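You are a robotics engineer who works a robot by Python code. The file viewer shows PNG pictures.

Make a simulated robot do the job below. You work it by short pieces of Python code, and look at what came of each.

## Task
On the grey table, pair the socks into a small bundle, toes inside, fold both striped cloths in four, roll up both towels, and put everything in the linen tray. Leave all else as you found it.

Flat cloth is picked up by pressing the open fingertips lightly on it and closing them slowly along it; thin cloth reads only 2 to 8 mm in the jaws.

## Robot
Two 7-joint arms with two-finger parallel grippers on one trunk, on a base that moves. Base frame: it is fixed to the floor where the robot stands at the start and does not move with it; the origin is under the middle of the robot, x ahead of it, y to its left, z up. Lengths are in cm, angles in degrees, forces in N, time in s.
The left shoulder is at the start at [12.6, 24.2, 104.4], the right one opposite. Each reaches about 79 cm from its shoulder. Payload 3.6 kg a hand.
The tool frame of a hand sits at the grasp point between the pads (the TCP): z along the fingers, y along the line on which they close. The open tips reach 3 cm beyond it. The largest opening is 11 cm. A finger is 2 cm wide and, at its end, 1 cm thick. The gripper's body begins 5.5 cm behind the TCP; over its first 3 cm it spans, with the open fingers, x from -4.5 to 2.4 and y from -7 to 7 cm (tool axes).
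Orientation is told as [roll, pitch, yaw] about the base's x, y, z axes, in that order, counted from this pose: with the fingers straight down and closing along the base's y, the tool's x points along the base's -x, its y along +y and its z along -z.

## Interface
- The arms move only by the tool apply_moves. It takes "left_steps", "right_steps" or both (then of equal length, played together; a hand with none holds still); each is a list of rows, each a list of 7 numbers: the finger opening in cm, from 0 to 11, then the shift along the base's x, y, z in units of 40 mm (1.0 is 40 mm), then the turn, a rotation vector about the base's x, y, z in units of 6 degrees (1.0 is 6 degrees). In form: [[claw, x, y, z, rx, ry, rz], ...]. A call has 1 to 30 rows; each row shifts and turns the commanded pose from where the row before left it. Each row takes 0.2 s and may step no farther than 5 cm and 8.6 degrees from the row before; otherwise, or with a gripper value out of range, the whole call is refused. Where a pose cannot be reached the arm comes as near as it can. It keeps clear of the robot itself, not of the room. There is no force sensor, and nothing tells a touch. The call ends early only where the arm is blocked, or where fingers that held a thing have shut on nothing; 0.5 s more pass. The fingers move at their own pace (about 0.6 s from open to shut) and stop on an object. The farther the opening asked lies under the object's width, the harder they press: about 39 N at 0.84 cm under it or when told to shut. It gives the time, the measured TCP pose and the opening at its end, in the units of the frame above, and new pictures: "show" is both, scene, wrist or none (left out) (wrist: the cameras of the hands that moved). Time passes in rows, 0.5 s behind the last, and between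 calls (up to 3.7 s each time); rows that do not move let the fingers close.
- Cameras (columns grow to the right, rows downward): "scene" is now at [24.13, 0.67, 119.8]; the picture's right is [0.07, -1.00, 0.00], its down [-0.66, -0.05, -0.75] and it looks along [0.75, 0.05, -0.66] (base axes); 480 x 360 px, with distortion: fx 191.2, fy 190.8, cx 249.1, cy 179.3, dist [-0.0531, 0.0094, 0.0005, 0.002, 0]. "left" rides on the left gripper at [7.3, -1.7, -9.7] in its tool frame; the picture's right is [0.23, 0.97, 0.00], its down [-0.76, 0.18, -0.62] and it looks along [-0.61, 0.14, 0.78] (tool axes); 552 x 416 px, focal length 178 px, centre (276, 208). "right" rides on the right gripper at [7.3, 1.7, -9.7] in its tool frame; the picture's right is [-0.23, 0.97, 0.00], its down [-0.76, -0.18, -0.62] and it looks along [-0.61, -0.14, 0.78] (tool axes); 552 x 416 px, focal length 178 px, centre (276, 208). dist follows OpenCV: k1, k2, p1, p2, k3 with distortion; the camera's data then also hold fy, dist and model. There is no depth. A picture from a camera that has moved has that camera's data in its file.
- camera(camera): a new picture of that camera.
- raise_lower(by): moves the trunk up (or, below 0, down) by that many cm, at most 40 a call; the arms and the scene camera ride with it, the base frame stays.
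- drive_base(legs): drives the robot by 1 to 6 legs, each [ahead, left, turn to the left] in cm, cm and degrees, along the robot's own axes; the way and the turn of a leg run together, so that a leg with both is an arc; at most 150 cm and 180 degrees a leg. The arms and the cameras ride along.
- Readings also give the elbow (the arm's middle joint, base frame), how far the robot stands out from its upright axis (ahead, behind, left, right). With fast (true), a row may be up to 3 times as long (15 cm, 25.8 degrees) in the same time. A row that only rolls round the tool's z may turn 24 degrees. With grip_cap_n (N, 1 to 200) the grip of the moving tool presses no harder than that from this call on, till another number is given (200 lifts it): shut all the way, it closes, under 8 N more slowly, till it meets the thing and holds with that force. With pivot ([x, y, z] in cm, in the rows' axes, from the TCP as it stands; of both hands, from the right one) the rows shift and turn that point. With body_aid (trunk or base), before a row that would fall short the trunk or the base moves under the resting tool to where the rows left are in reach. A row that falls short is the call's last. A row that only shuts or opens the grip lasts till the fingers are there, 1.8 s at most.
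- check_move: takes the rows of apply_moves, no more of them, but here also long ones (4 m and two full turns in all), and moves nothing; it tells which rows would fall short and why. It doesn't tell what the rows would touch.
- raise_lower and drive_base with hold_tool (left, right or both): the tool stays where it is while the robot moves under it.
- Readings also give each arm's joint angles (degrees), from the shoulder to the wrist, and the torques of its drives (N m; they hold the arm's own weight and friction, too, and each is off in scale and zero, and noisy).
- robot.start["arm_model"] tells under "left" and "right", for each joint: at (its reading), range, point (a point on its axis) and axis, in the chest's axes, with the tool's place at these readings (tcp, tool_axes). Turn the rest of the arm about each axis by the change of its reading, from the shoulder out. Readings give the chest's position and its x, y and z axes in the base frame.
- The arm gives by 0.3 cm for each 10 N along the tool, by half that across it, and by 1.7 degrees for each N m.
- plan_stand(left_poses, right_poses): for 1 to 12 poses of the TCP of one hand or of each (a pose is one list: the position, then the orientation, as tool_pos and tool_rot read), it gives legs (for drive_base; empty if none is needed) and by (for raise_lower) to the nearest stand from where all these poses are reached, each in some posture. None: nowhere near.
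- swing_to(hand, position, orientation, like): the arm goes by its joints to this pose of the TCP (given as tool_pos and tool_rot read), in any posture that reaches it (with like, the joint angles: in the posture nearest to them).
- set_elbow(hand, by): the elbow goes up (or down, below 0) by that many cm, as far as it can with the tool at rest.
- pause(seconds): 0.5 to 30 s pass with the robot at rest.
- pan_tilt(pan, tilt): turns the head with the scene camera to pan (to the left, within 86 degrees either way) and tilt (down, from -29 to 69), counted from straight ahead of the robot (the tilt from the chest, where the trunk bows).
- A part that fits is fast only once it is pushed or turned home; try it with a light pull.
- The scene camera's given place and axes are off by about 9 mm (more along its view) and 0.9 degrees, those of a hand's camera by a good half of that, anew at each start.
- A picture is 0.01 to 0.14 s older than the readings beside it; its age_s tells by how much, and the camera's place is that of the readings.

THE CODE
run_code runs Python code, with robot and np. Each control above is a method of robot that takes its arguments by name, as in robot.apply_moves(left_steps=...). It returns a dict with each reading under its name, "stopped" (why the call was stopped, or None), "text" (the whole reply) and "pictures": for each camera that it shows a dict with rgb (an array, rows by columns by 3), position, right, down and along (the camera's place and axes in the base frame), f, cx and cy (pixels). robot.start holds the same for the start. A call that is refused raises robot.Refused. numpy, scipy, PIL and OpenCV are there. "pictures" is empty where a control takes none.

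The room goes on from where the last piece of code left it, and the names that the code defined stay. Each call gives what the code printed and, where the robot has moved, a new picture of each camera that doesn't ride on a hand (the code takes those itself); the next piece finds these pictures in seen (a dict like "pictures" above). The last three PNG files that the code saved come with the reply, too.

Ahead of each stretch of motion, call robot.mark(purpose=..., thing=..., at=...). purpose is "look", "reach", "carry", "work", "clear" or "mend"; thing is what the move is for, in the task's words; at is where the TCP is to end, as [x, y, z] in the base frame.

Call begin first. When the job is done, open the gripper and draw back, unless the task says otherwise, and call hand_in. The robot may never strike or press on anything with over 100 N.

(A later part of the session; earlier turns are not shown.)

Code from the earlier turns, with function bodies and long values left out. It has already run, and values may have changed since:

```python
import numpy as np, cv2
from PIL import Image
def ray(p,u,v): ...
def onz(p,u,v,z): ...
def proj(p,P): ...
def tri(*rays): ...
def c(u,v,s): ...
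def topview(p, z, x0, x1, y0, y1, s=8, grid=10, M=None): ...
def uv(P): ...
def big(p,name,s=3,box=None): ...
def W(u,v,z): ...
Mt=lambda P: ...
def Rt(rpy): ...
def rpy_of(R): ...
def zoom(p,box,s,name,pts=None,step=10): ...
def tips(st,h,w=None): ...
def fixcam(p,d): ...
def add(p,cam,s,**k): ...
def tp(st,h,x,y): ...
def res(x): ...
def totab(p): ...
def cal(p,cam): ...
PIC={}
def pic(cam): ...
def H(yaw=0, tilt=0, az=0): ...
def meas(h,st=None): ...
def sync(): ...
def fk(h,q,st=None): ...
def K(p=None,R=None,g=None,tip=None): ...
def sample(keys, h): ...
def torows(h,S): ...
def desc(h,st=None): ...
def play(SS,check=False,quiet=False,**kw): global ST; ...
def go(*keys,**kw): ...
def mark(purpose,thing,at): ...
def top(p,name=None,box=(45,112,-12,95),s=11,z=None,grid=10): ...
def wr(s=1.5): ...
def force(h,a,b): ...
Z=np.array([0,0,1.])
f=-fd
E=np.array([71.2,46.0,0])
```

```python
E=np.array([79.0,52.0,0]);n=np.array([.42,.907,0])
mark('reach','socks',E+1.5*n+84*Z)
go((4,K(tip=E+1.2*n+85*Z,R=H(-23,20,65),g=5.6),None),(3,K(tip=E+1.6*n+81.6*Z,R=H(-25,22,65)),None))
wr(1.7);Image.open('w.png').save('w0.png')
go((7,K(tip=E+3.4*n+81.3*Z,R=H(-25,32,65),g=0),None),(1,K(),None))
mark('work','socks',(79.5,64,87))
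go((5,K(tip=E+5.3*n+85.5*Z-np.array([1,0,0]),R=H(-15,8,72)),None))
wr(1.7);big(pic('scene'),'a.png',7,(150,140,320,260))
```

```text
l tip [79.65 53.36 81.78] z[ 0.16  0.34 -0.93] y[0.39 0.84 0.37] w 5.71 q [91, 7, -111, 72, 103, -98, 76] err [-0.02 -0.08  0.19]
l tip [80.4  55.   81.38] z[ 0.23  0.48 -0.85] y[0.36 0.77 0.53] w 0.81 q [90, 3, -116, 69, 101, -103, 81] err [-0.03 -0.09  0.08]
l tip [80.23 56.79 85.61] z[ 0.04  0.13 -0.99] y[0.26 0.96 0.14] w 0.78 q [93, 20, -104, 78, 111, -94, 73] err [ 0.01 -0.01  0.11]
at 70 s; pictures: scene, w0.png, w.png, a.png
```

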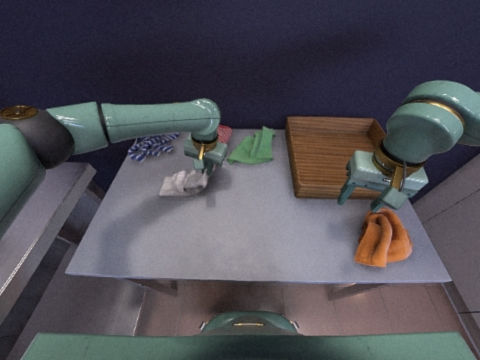

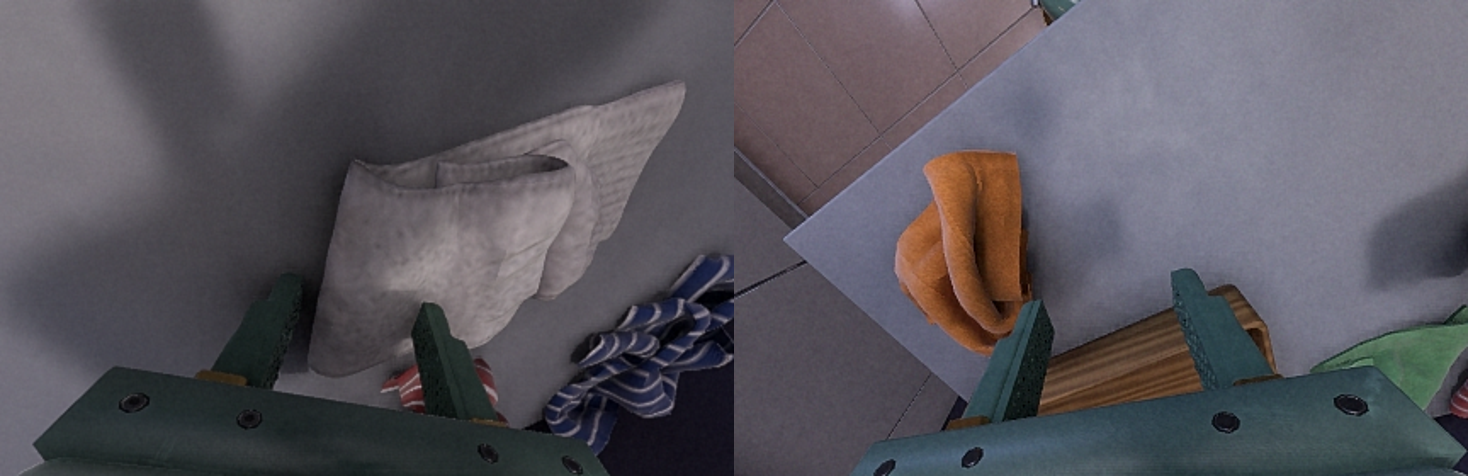

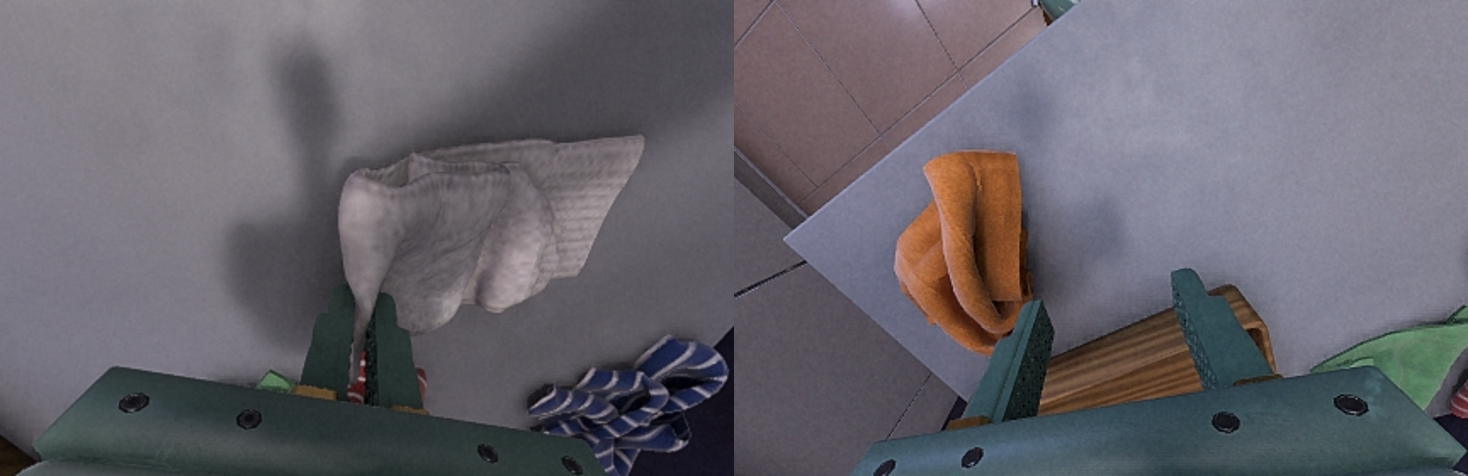

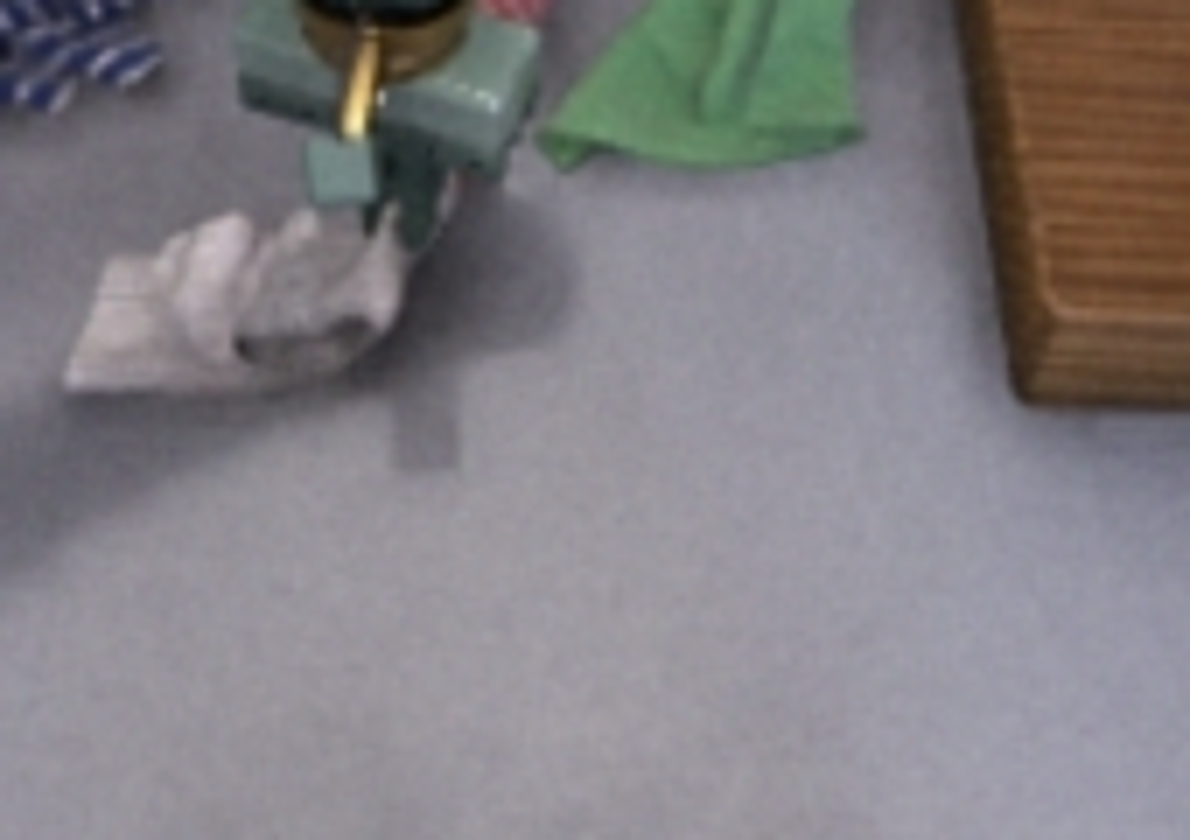

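```python
go((4,K(tip=(79.4,62.5,88.0),R=H(-4,-12,88)),None),(6,K(tip=(78.8,69.3,84.6),R=H(3,-45,93)),None))
wr(1.7);big(pic('scene'),'a.png',7,(130,140,300,260))
```

```text
l tip [78.76 69.33 84.68] z[ 0.04 -0.71 -0.71] y[-0.04  0.71 -0.71] w 0.78 q [69, 52, -78, 71, 145, -74, 24] err [-0.06  0.03  0.08]
at 75 s; pictures: scene, w.png, a.png
```

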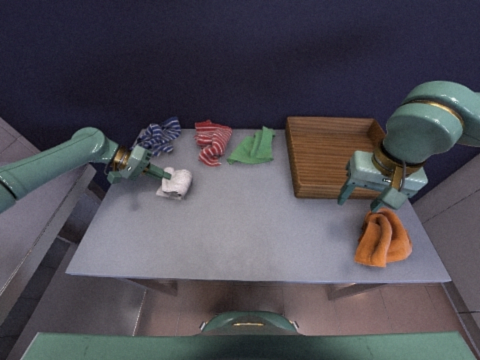

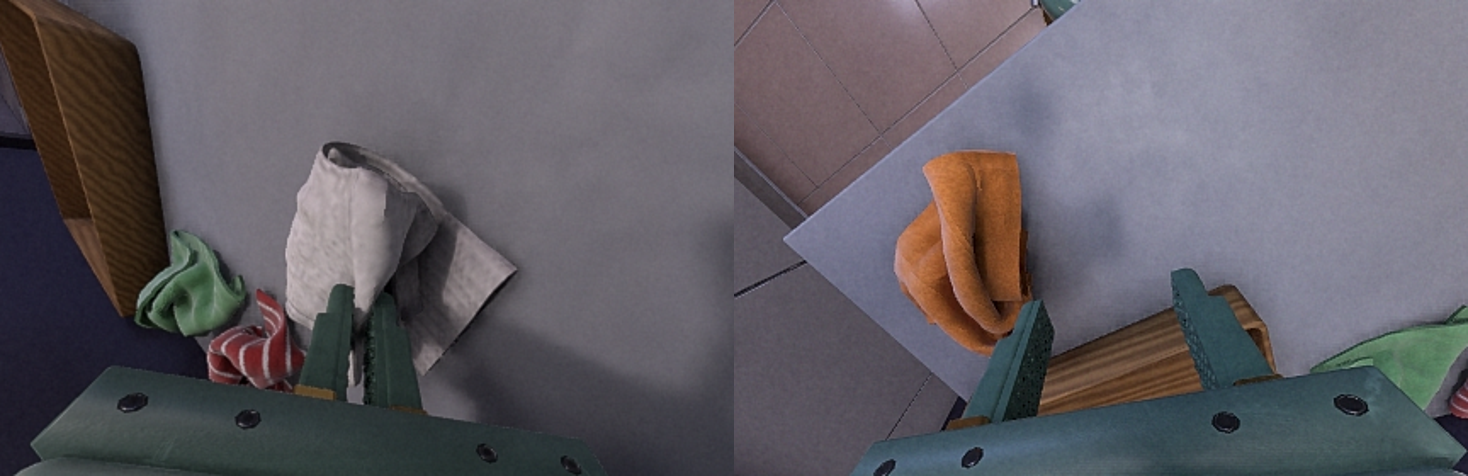

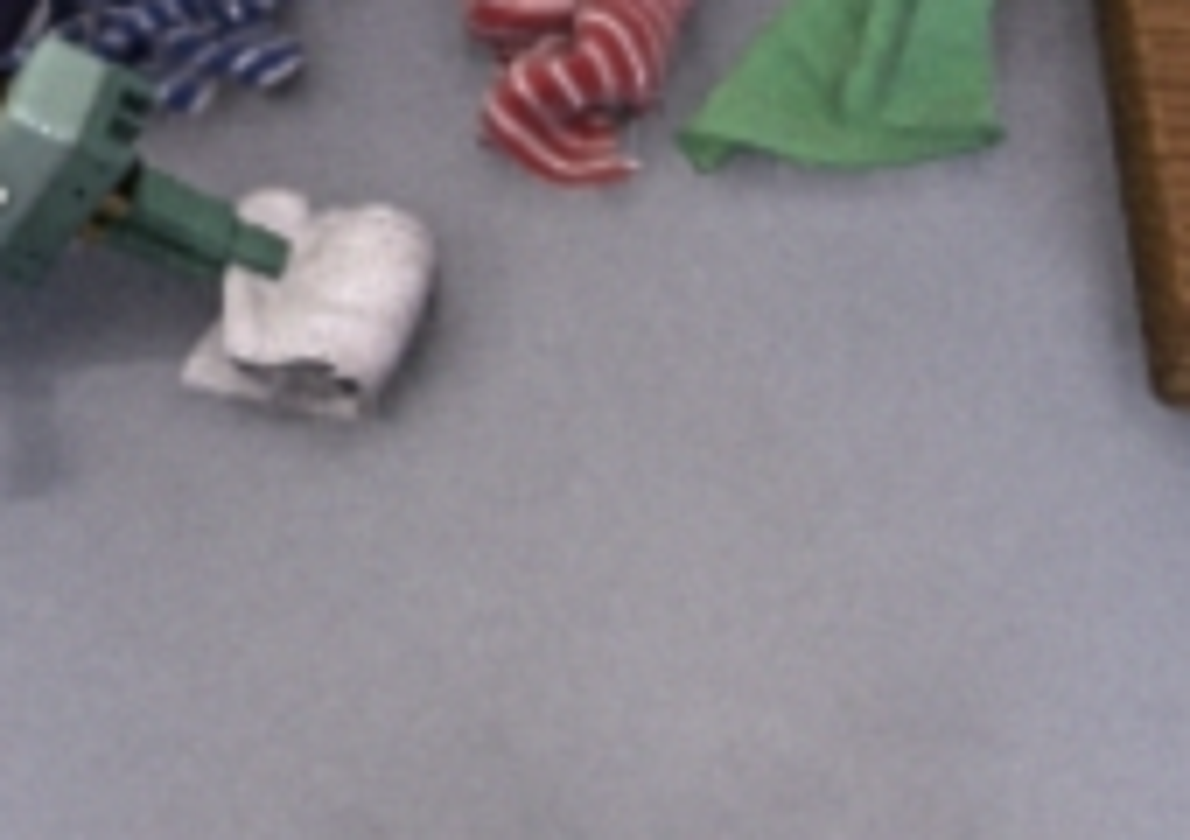

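```python
go((3,K(tip=(78.6,71.0,83.3),R=H(3,-50,93)),None),(3,K(tip=(78.6,71.2,83.6),g=2.2),None),(3,K(tip=(78.6,75,86.6),R=H(3,-36,93)),None),(5,K(tip=(79,70,90),R=H(0,-5,90),g=10),None))
wr(1.7);big(pic('scene'),'a.png',7,(130,140,300,260))
top(PIC['left'],'b.png',(66,92,54,84),24,grid=2,z=82);
```

```text
l tip [78.91 69.94 90.01] z[ 0.   -0.08 -1.  ] y[ 0.    1.   -0.08] w 9.95 q [89, 46, -89, 87, 117, -98, 70] err [-0.1  -0.07  0.01]
at 79 s; pictures: scene, w.png, a.png, b.png
```

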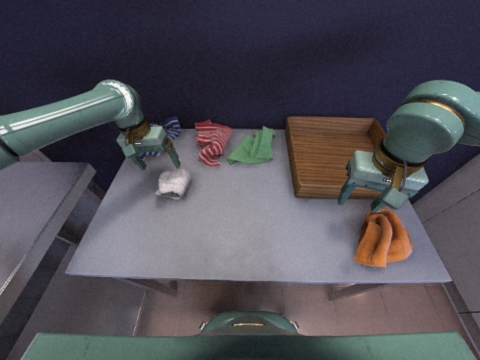

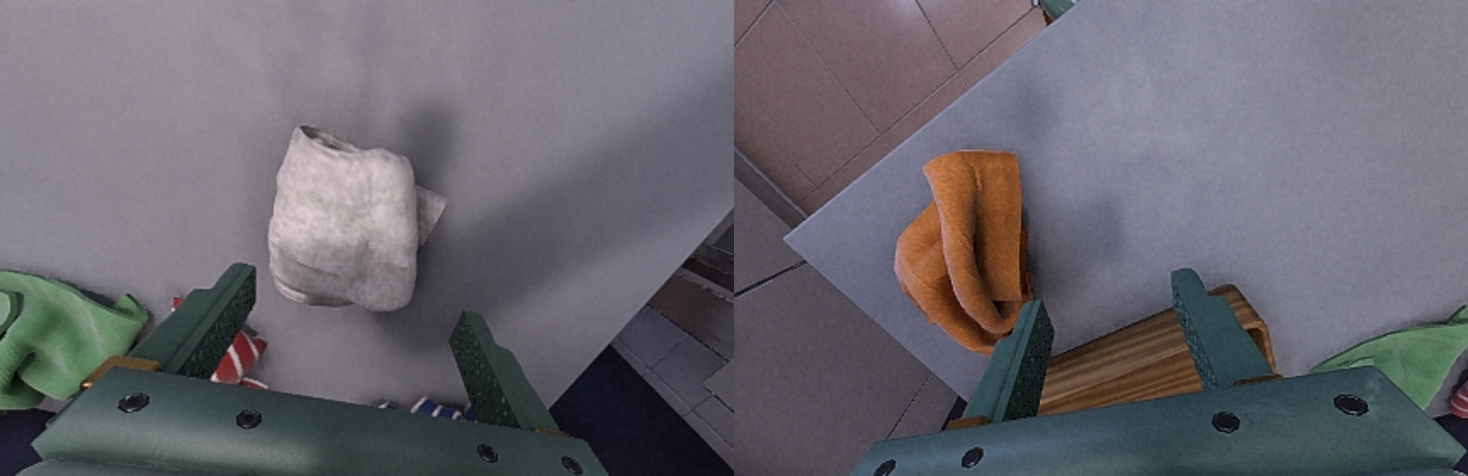

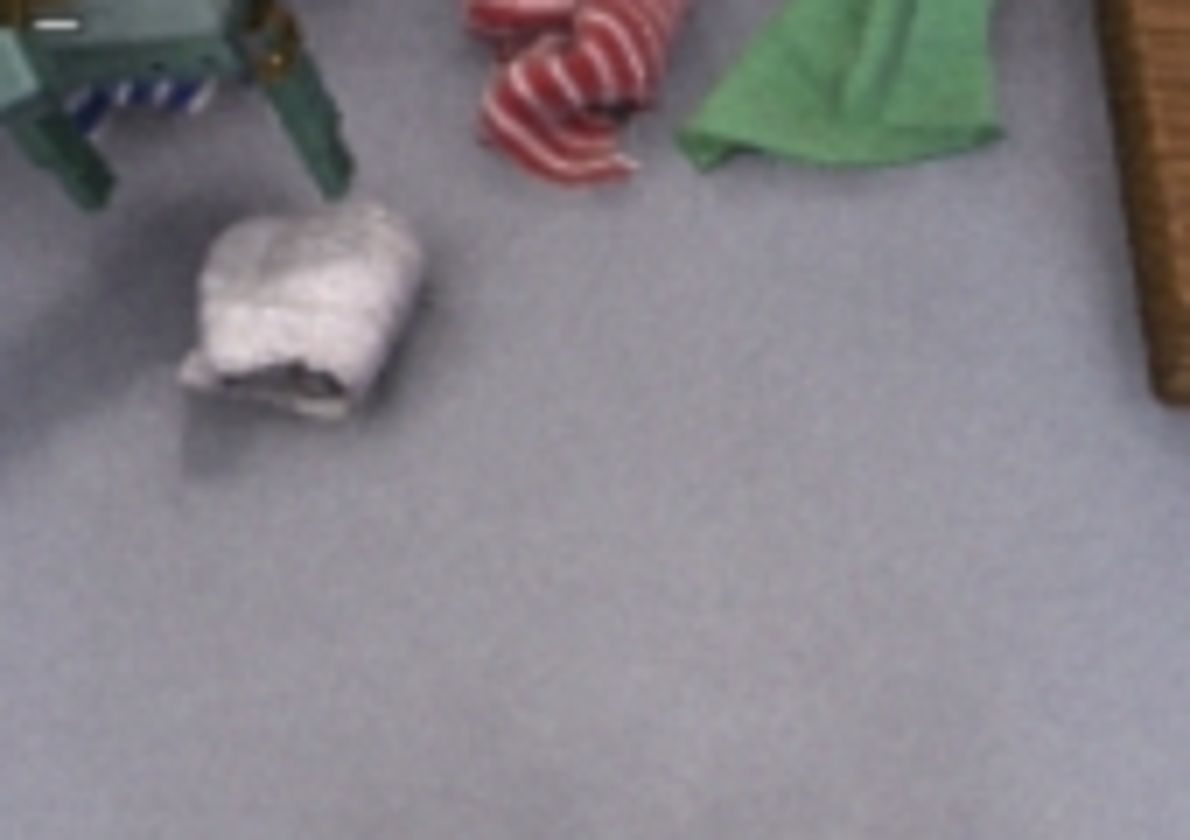

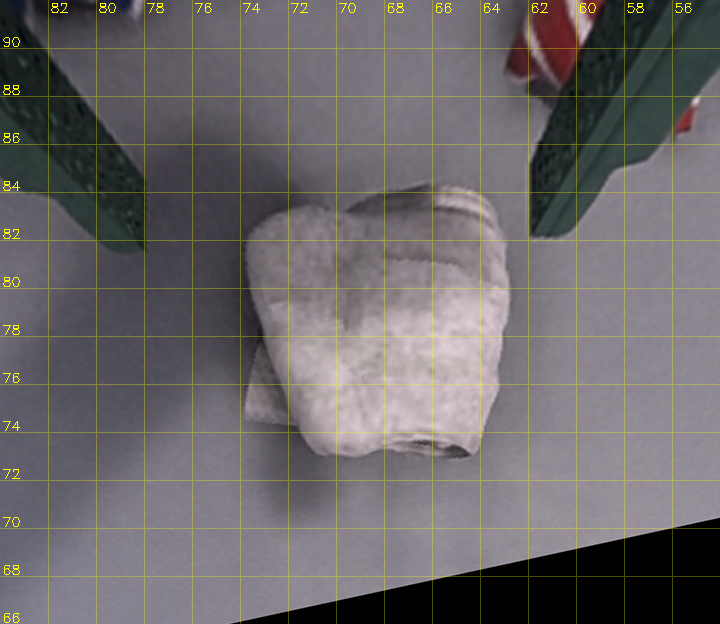

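```python
mark('reach','sock bundle',(77.8,68,83.5))
go((4,K(tip=(78,68.0,85.5),R=H(-2,13,0),g=11),None),(4,K(tip=(78.7,68.0,80.55),R=H(-2,15,0)),None))
wr(1.7);Image.open('w.png').save('w0.png')
go((7,K(g=3.6),None),(1,K(),None))
mark('carry','sock bundle',(80,21,84.5))
go((4,K(tip=(78.5,67,86)),None))
wr(1.7);big(pic('scene'),'a.png',7,(130,140,300,260))
```

```text
l tip [78.61 67.98 80.8 ] z[ 0.26  0.01 -0.97] y[0.03 1.   0.02] w 10.76 q [78, 46, -92, 97, 82, -78, 78] err [-0.1  -0.04  0.25]
l tip [78.62 67.97 80.85] z[ 0.26  0.   -0.97] y[0.03 1.   0.01] w 3.54 q [78, 46, -92, 97, 82, -79, 78] err [-0.08 -0.05  0.3 ]
l tip [78.38 67.02 86.02] z[ 0.26  0.   -0.97] y[0.03 1.   0.01] w 3.51 q [83, 47, -91, 102, 89, -86, 82] err [-0.12  0.02  0.02]
at 85 s; pictures: scene, w0.png, w.png, a.png
```

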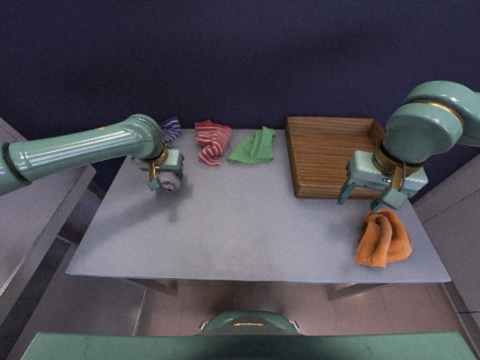

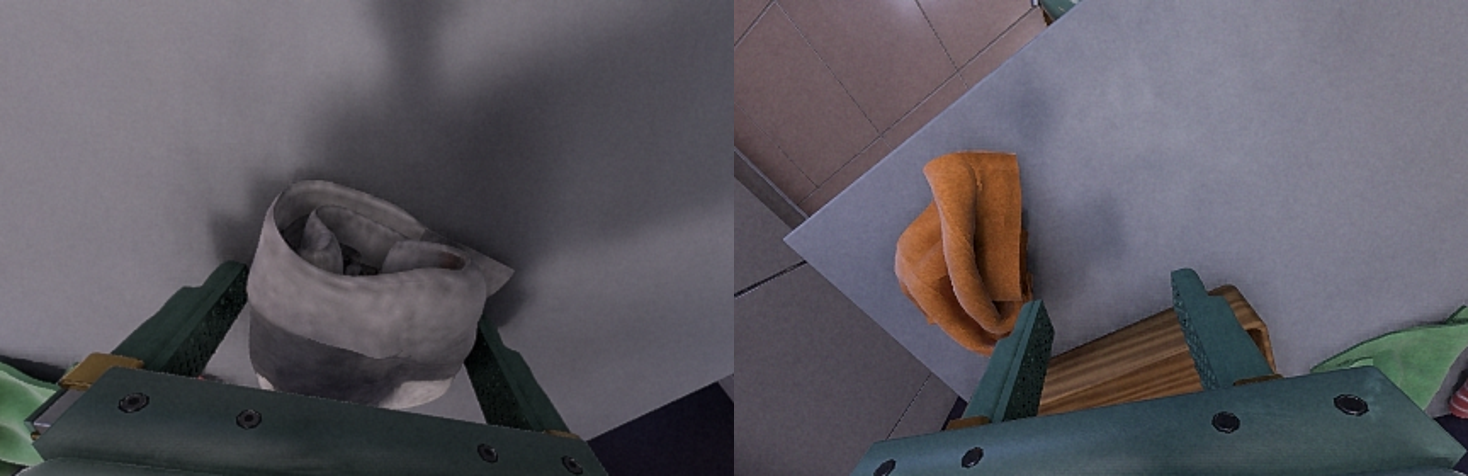

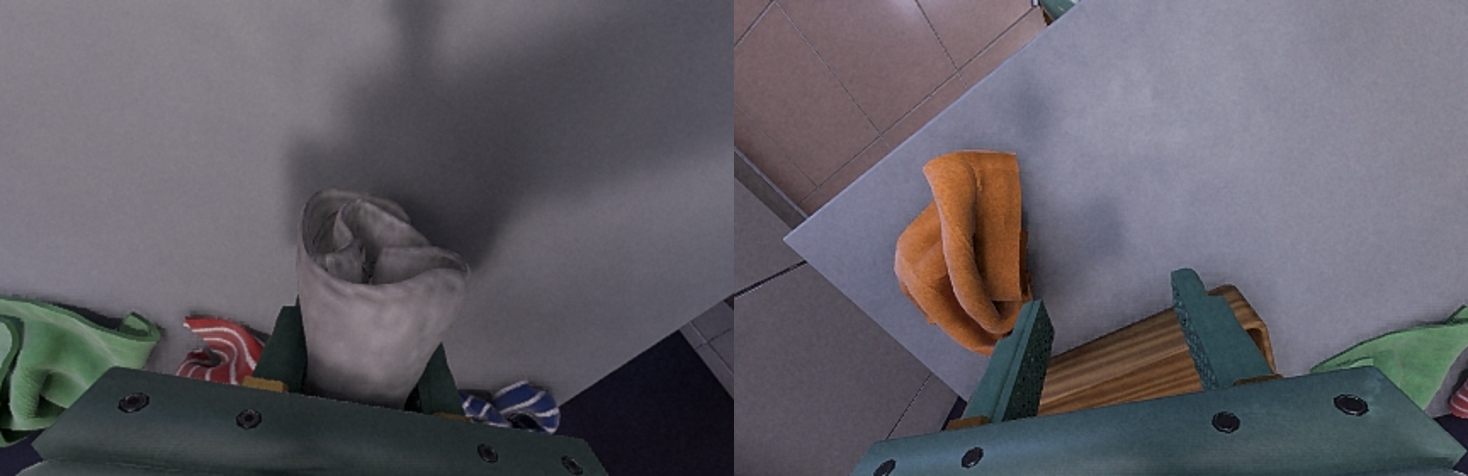

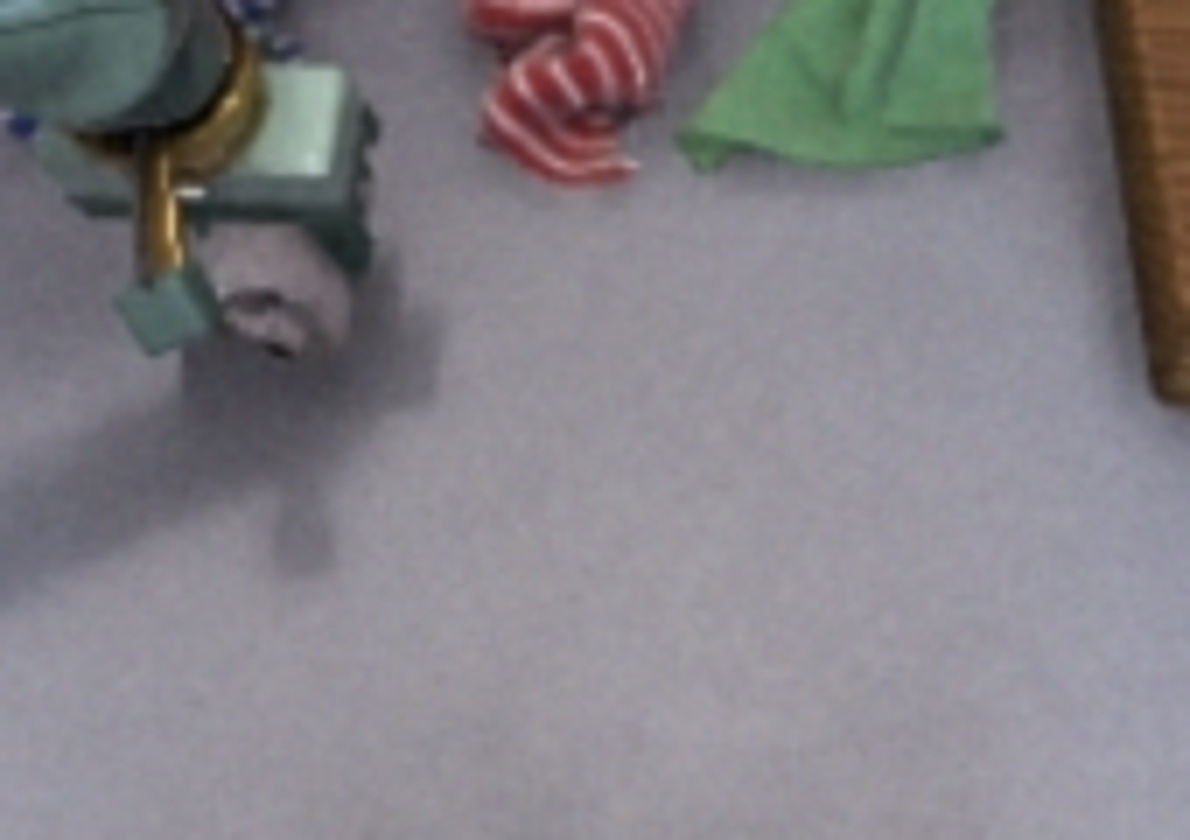

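```python
go((8,K(tip=(75,44,93),g=3.0),K(tip=(60,8,98),R=H(-20))))
ST=robot.drive_base(legs=[[4,-7,0]]);sync();print(ST['stopped'],uv(np.array(ST['robot x, y, heading'][:2]+[0])),ST['robot x, y, heading'])
keys=[(6,K(tip=(81,21.3,92)),None)]
go(*keys,(5,K(tip=(80.6,21.3,81.8)),None),check=True)
go(*keys)
wr(1.7);big(pic('scene'),'a.png',5,(200,90,440,260))
top(PIC['left'],'b.png',(66,100,0,36),20,grid=2,z=88.2);
```

```text
l tip [74.94 44.   93.03] z[ 0.26 -0.   -0.97] y[0.03 1.   0.01] w 3.04 q [96, 13, -95, 97, 102, -100, 114] err [-0.06  0.    0.03]
r tip [59.86  7.97 98.08] z[ 0.  0. -1.] y[0.34 0.94 0.  ] w 5.97 q [130, 84, -120, 132, -121, 108, -147] err [-0.15 -0.04  0.08]
None [28.8 36.5  0. ] [38.53, 26.03, -17.4]
rows 11 max step 3.6 cm 0.0 deg every row is in reach
l tip [80.94 21.32 91.96] z[ 0.26 -0.   -0.97] y[0.03 1.   0.01] w 2.87 q [92, -19, -93, 55, 101, -98, 104] err [-0.05  0.02 -0.04]
at 93 s; pictures: scene, w.png, a.png, b.png
```

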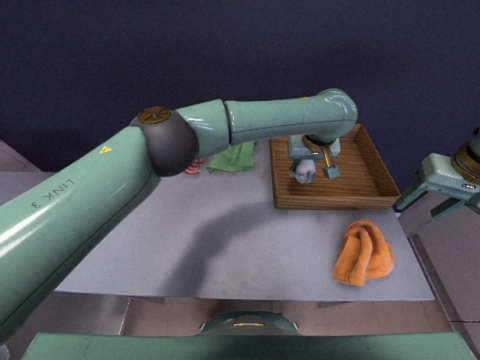

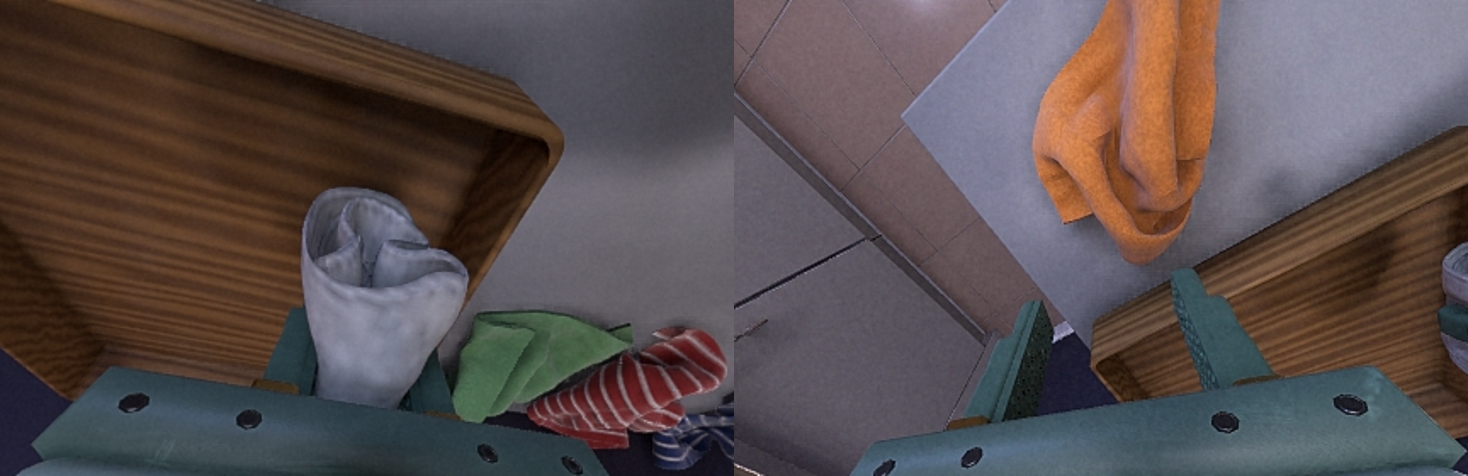

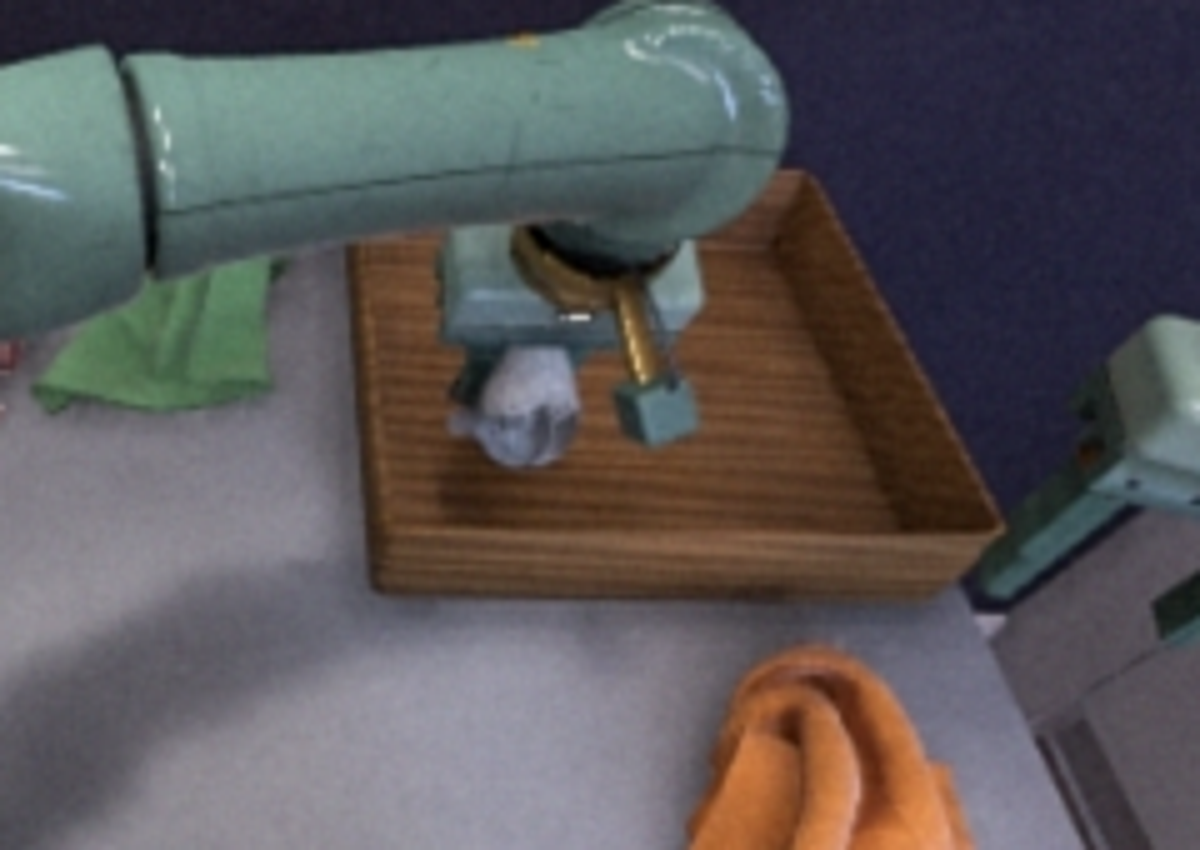

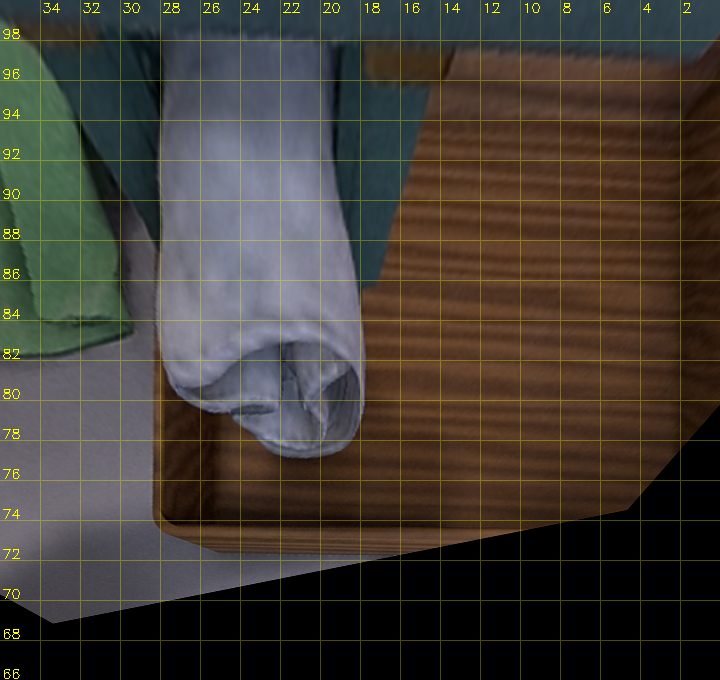

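```python
go((6,K(tip=(80.4,21.8,81.9)),None))
mark('clear','sock bundle',(78,24,97))
go((5,K(tip=(80.4,21.5,81.9),g=7.6),None))
wr(1.7);Image.open('w.png').save('w0.png')
go((5,K(tip=(79.6,21.5,92)),None))
wr(1.7);big(pic('scene'),'a.png',5,(200,90,440,260))
```

```text
l tip [80.34 21.72 81.87] z[ 0.26  0.   -0.97] y[0.03 1.   0.01] w 2.87 q [81, -20, -98, 49, 90, -87, 98] err [-0.05 -0.08 -0.03]
l tip [80.44 21.48 81.86] z[ 0.26  0.   -0.97] y[0.03 1.   0.01] w 7.60 q [81, -21, -98, 48, 89, -87, 98] err [ 0.04 -0.02 -0.04]
l tip [79.63 21.43 92.02] z[ 0.26 -0.   -0.97] y[0.03 1.   0.01] w 7.60 q [92, -17, -93, 61, 101, -100, 108] err [ 0.03 -0.07  0.02]
at 99 s; pictures: scene, w0.png, w.png, a.png
```

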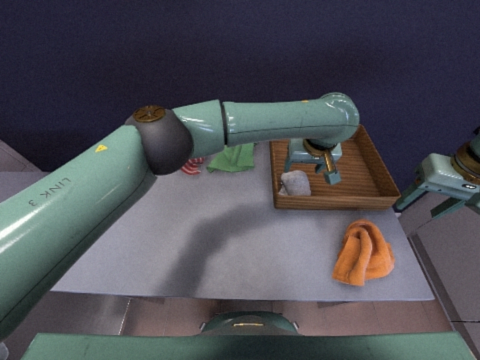

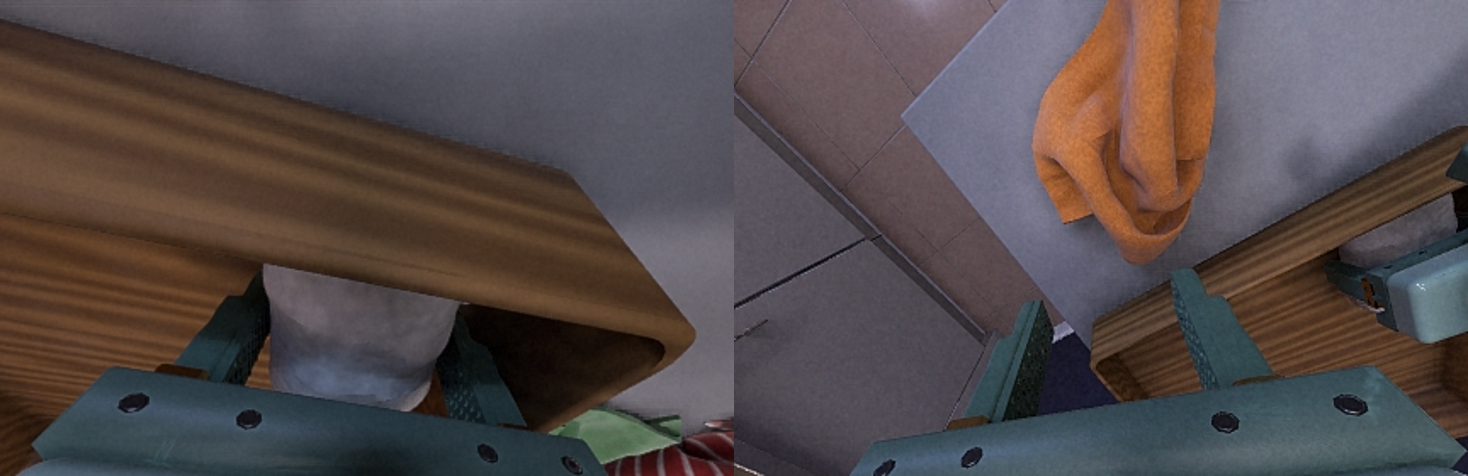

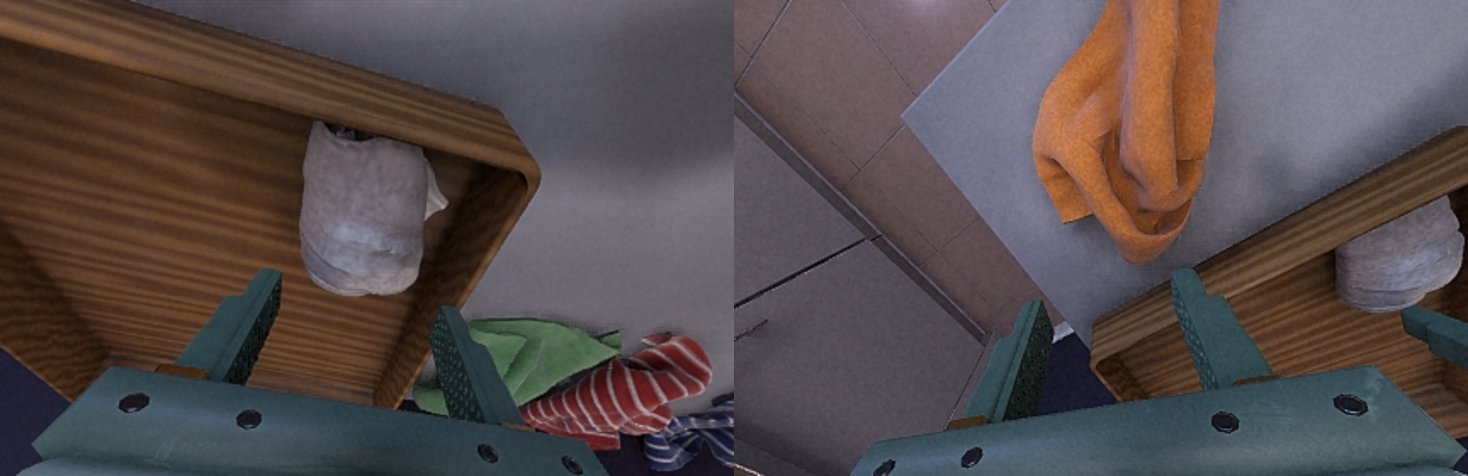

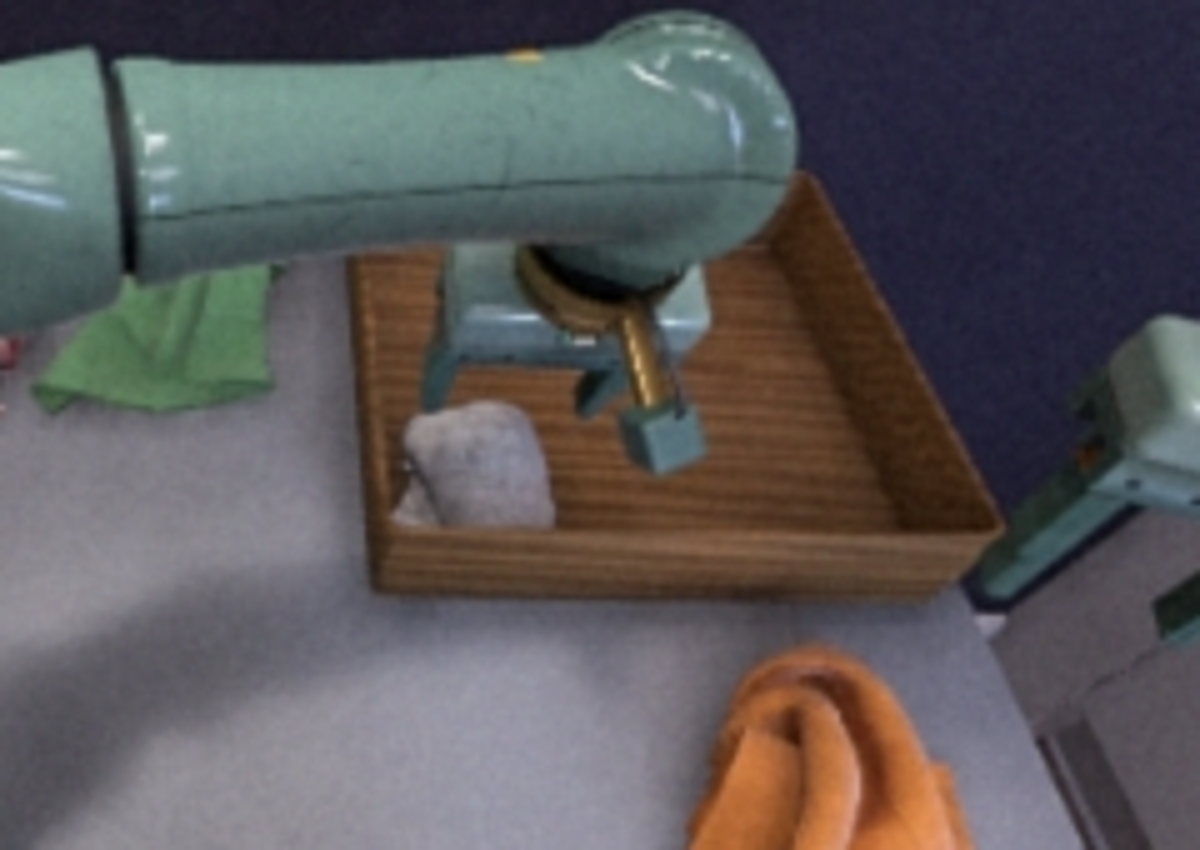

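```python
mark('reach','red striped cloth',(86,56,93))
keys=[(10,K(tip=(88,57,93),R=H(0,12,0),g=4),K(tip=(64,14,100),R=H(-20)))]
go(*keys)
wr(1.7);big(pic('scene'),'a.png',7,(100,100,290,230))
zoom(PIC['left'],(170,70,370,230),6,'b.png');
```

```text
l tip [88.02 56.97 92.98] z[ 0.21 -0.   -0.98] y[-0.    1.   -0.01] w 4.00 q [91, 36, -86, 86, 105, -97, 80] err [ 0.03 -0.02 -0.01]
r tip [ 63.99  14.04 100.  ] z[ 0.  0. -1.] y[0.34 0.94 0.  ] w 5.97 q [124, 59, -111, 136, -110, 98, -115] err [-0.01  0.04  0.  ]
at 101 s; pictures: scene, w.png, a.png, b.png
```

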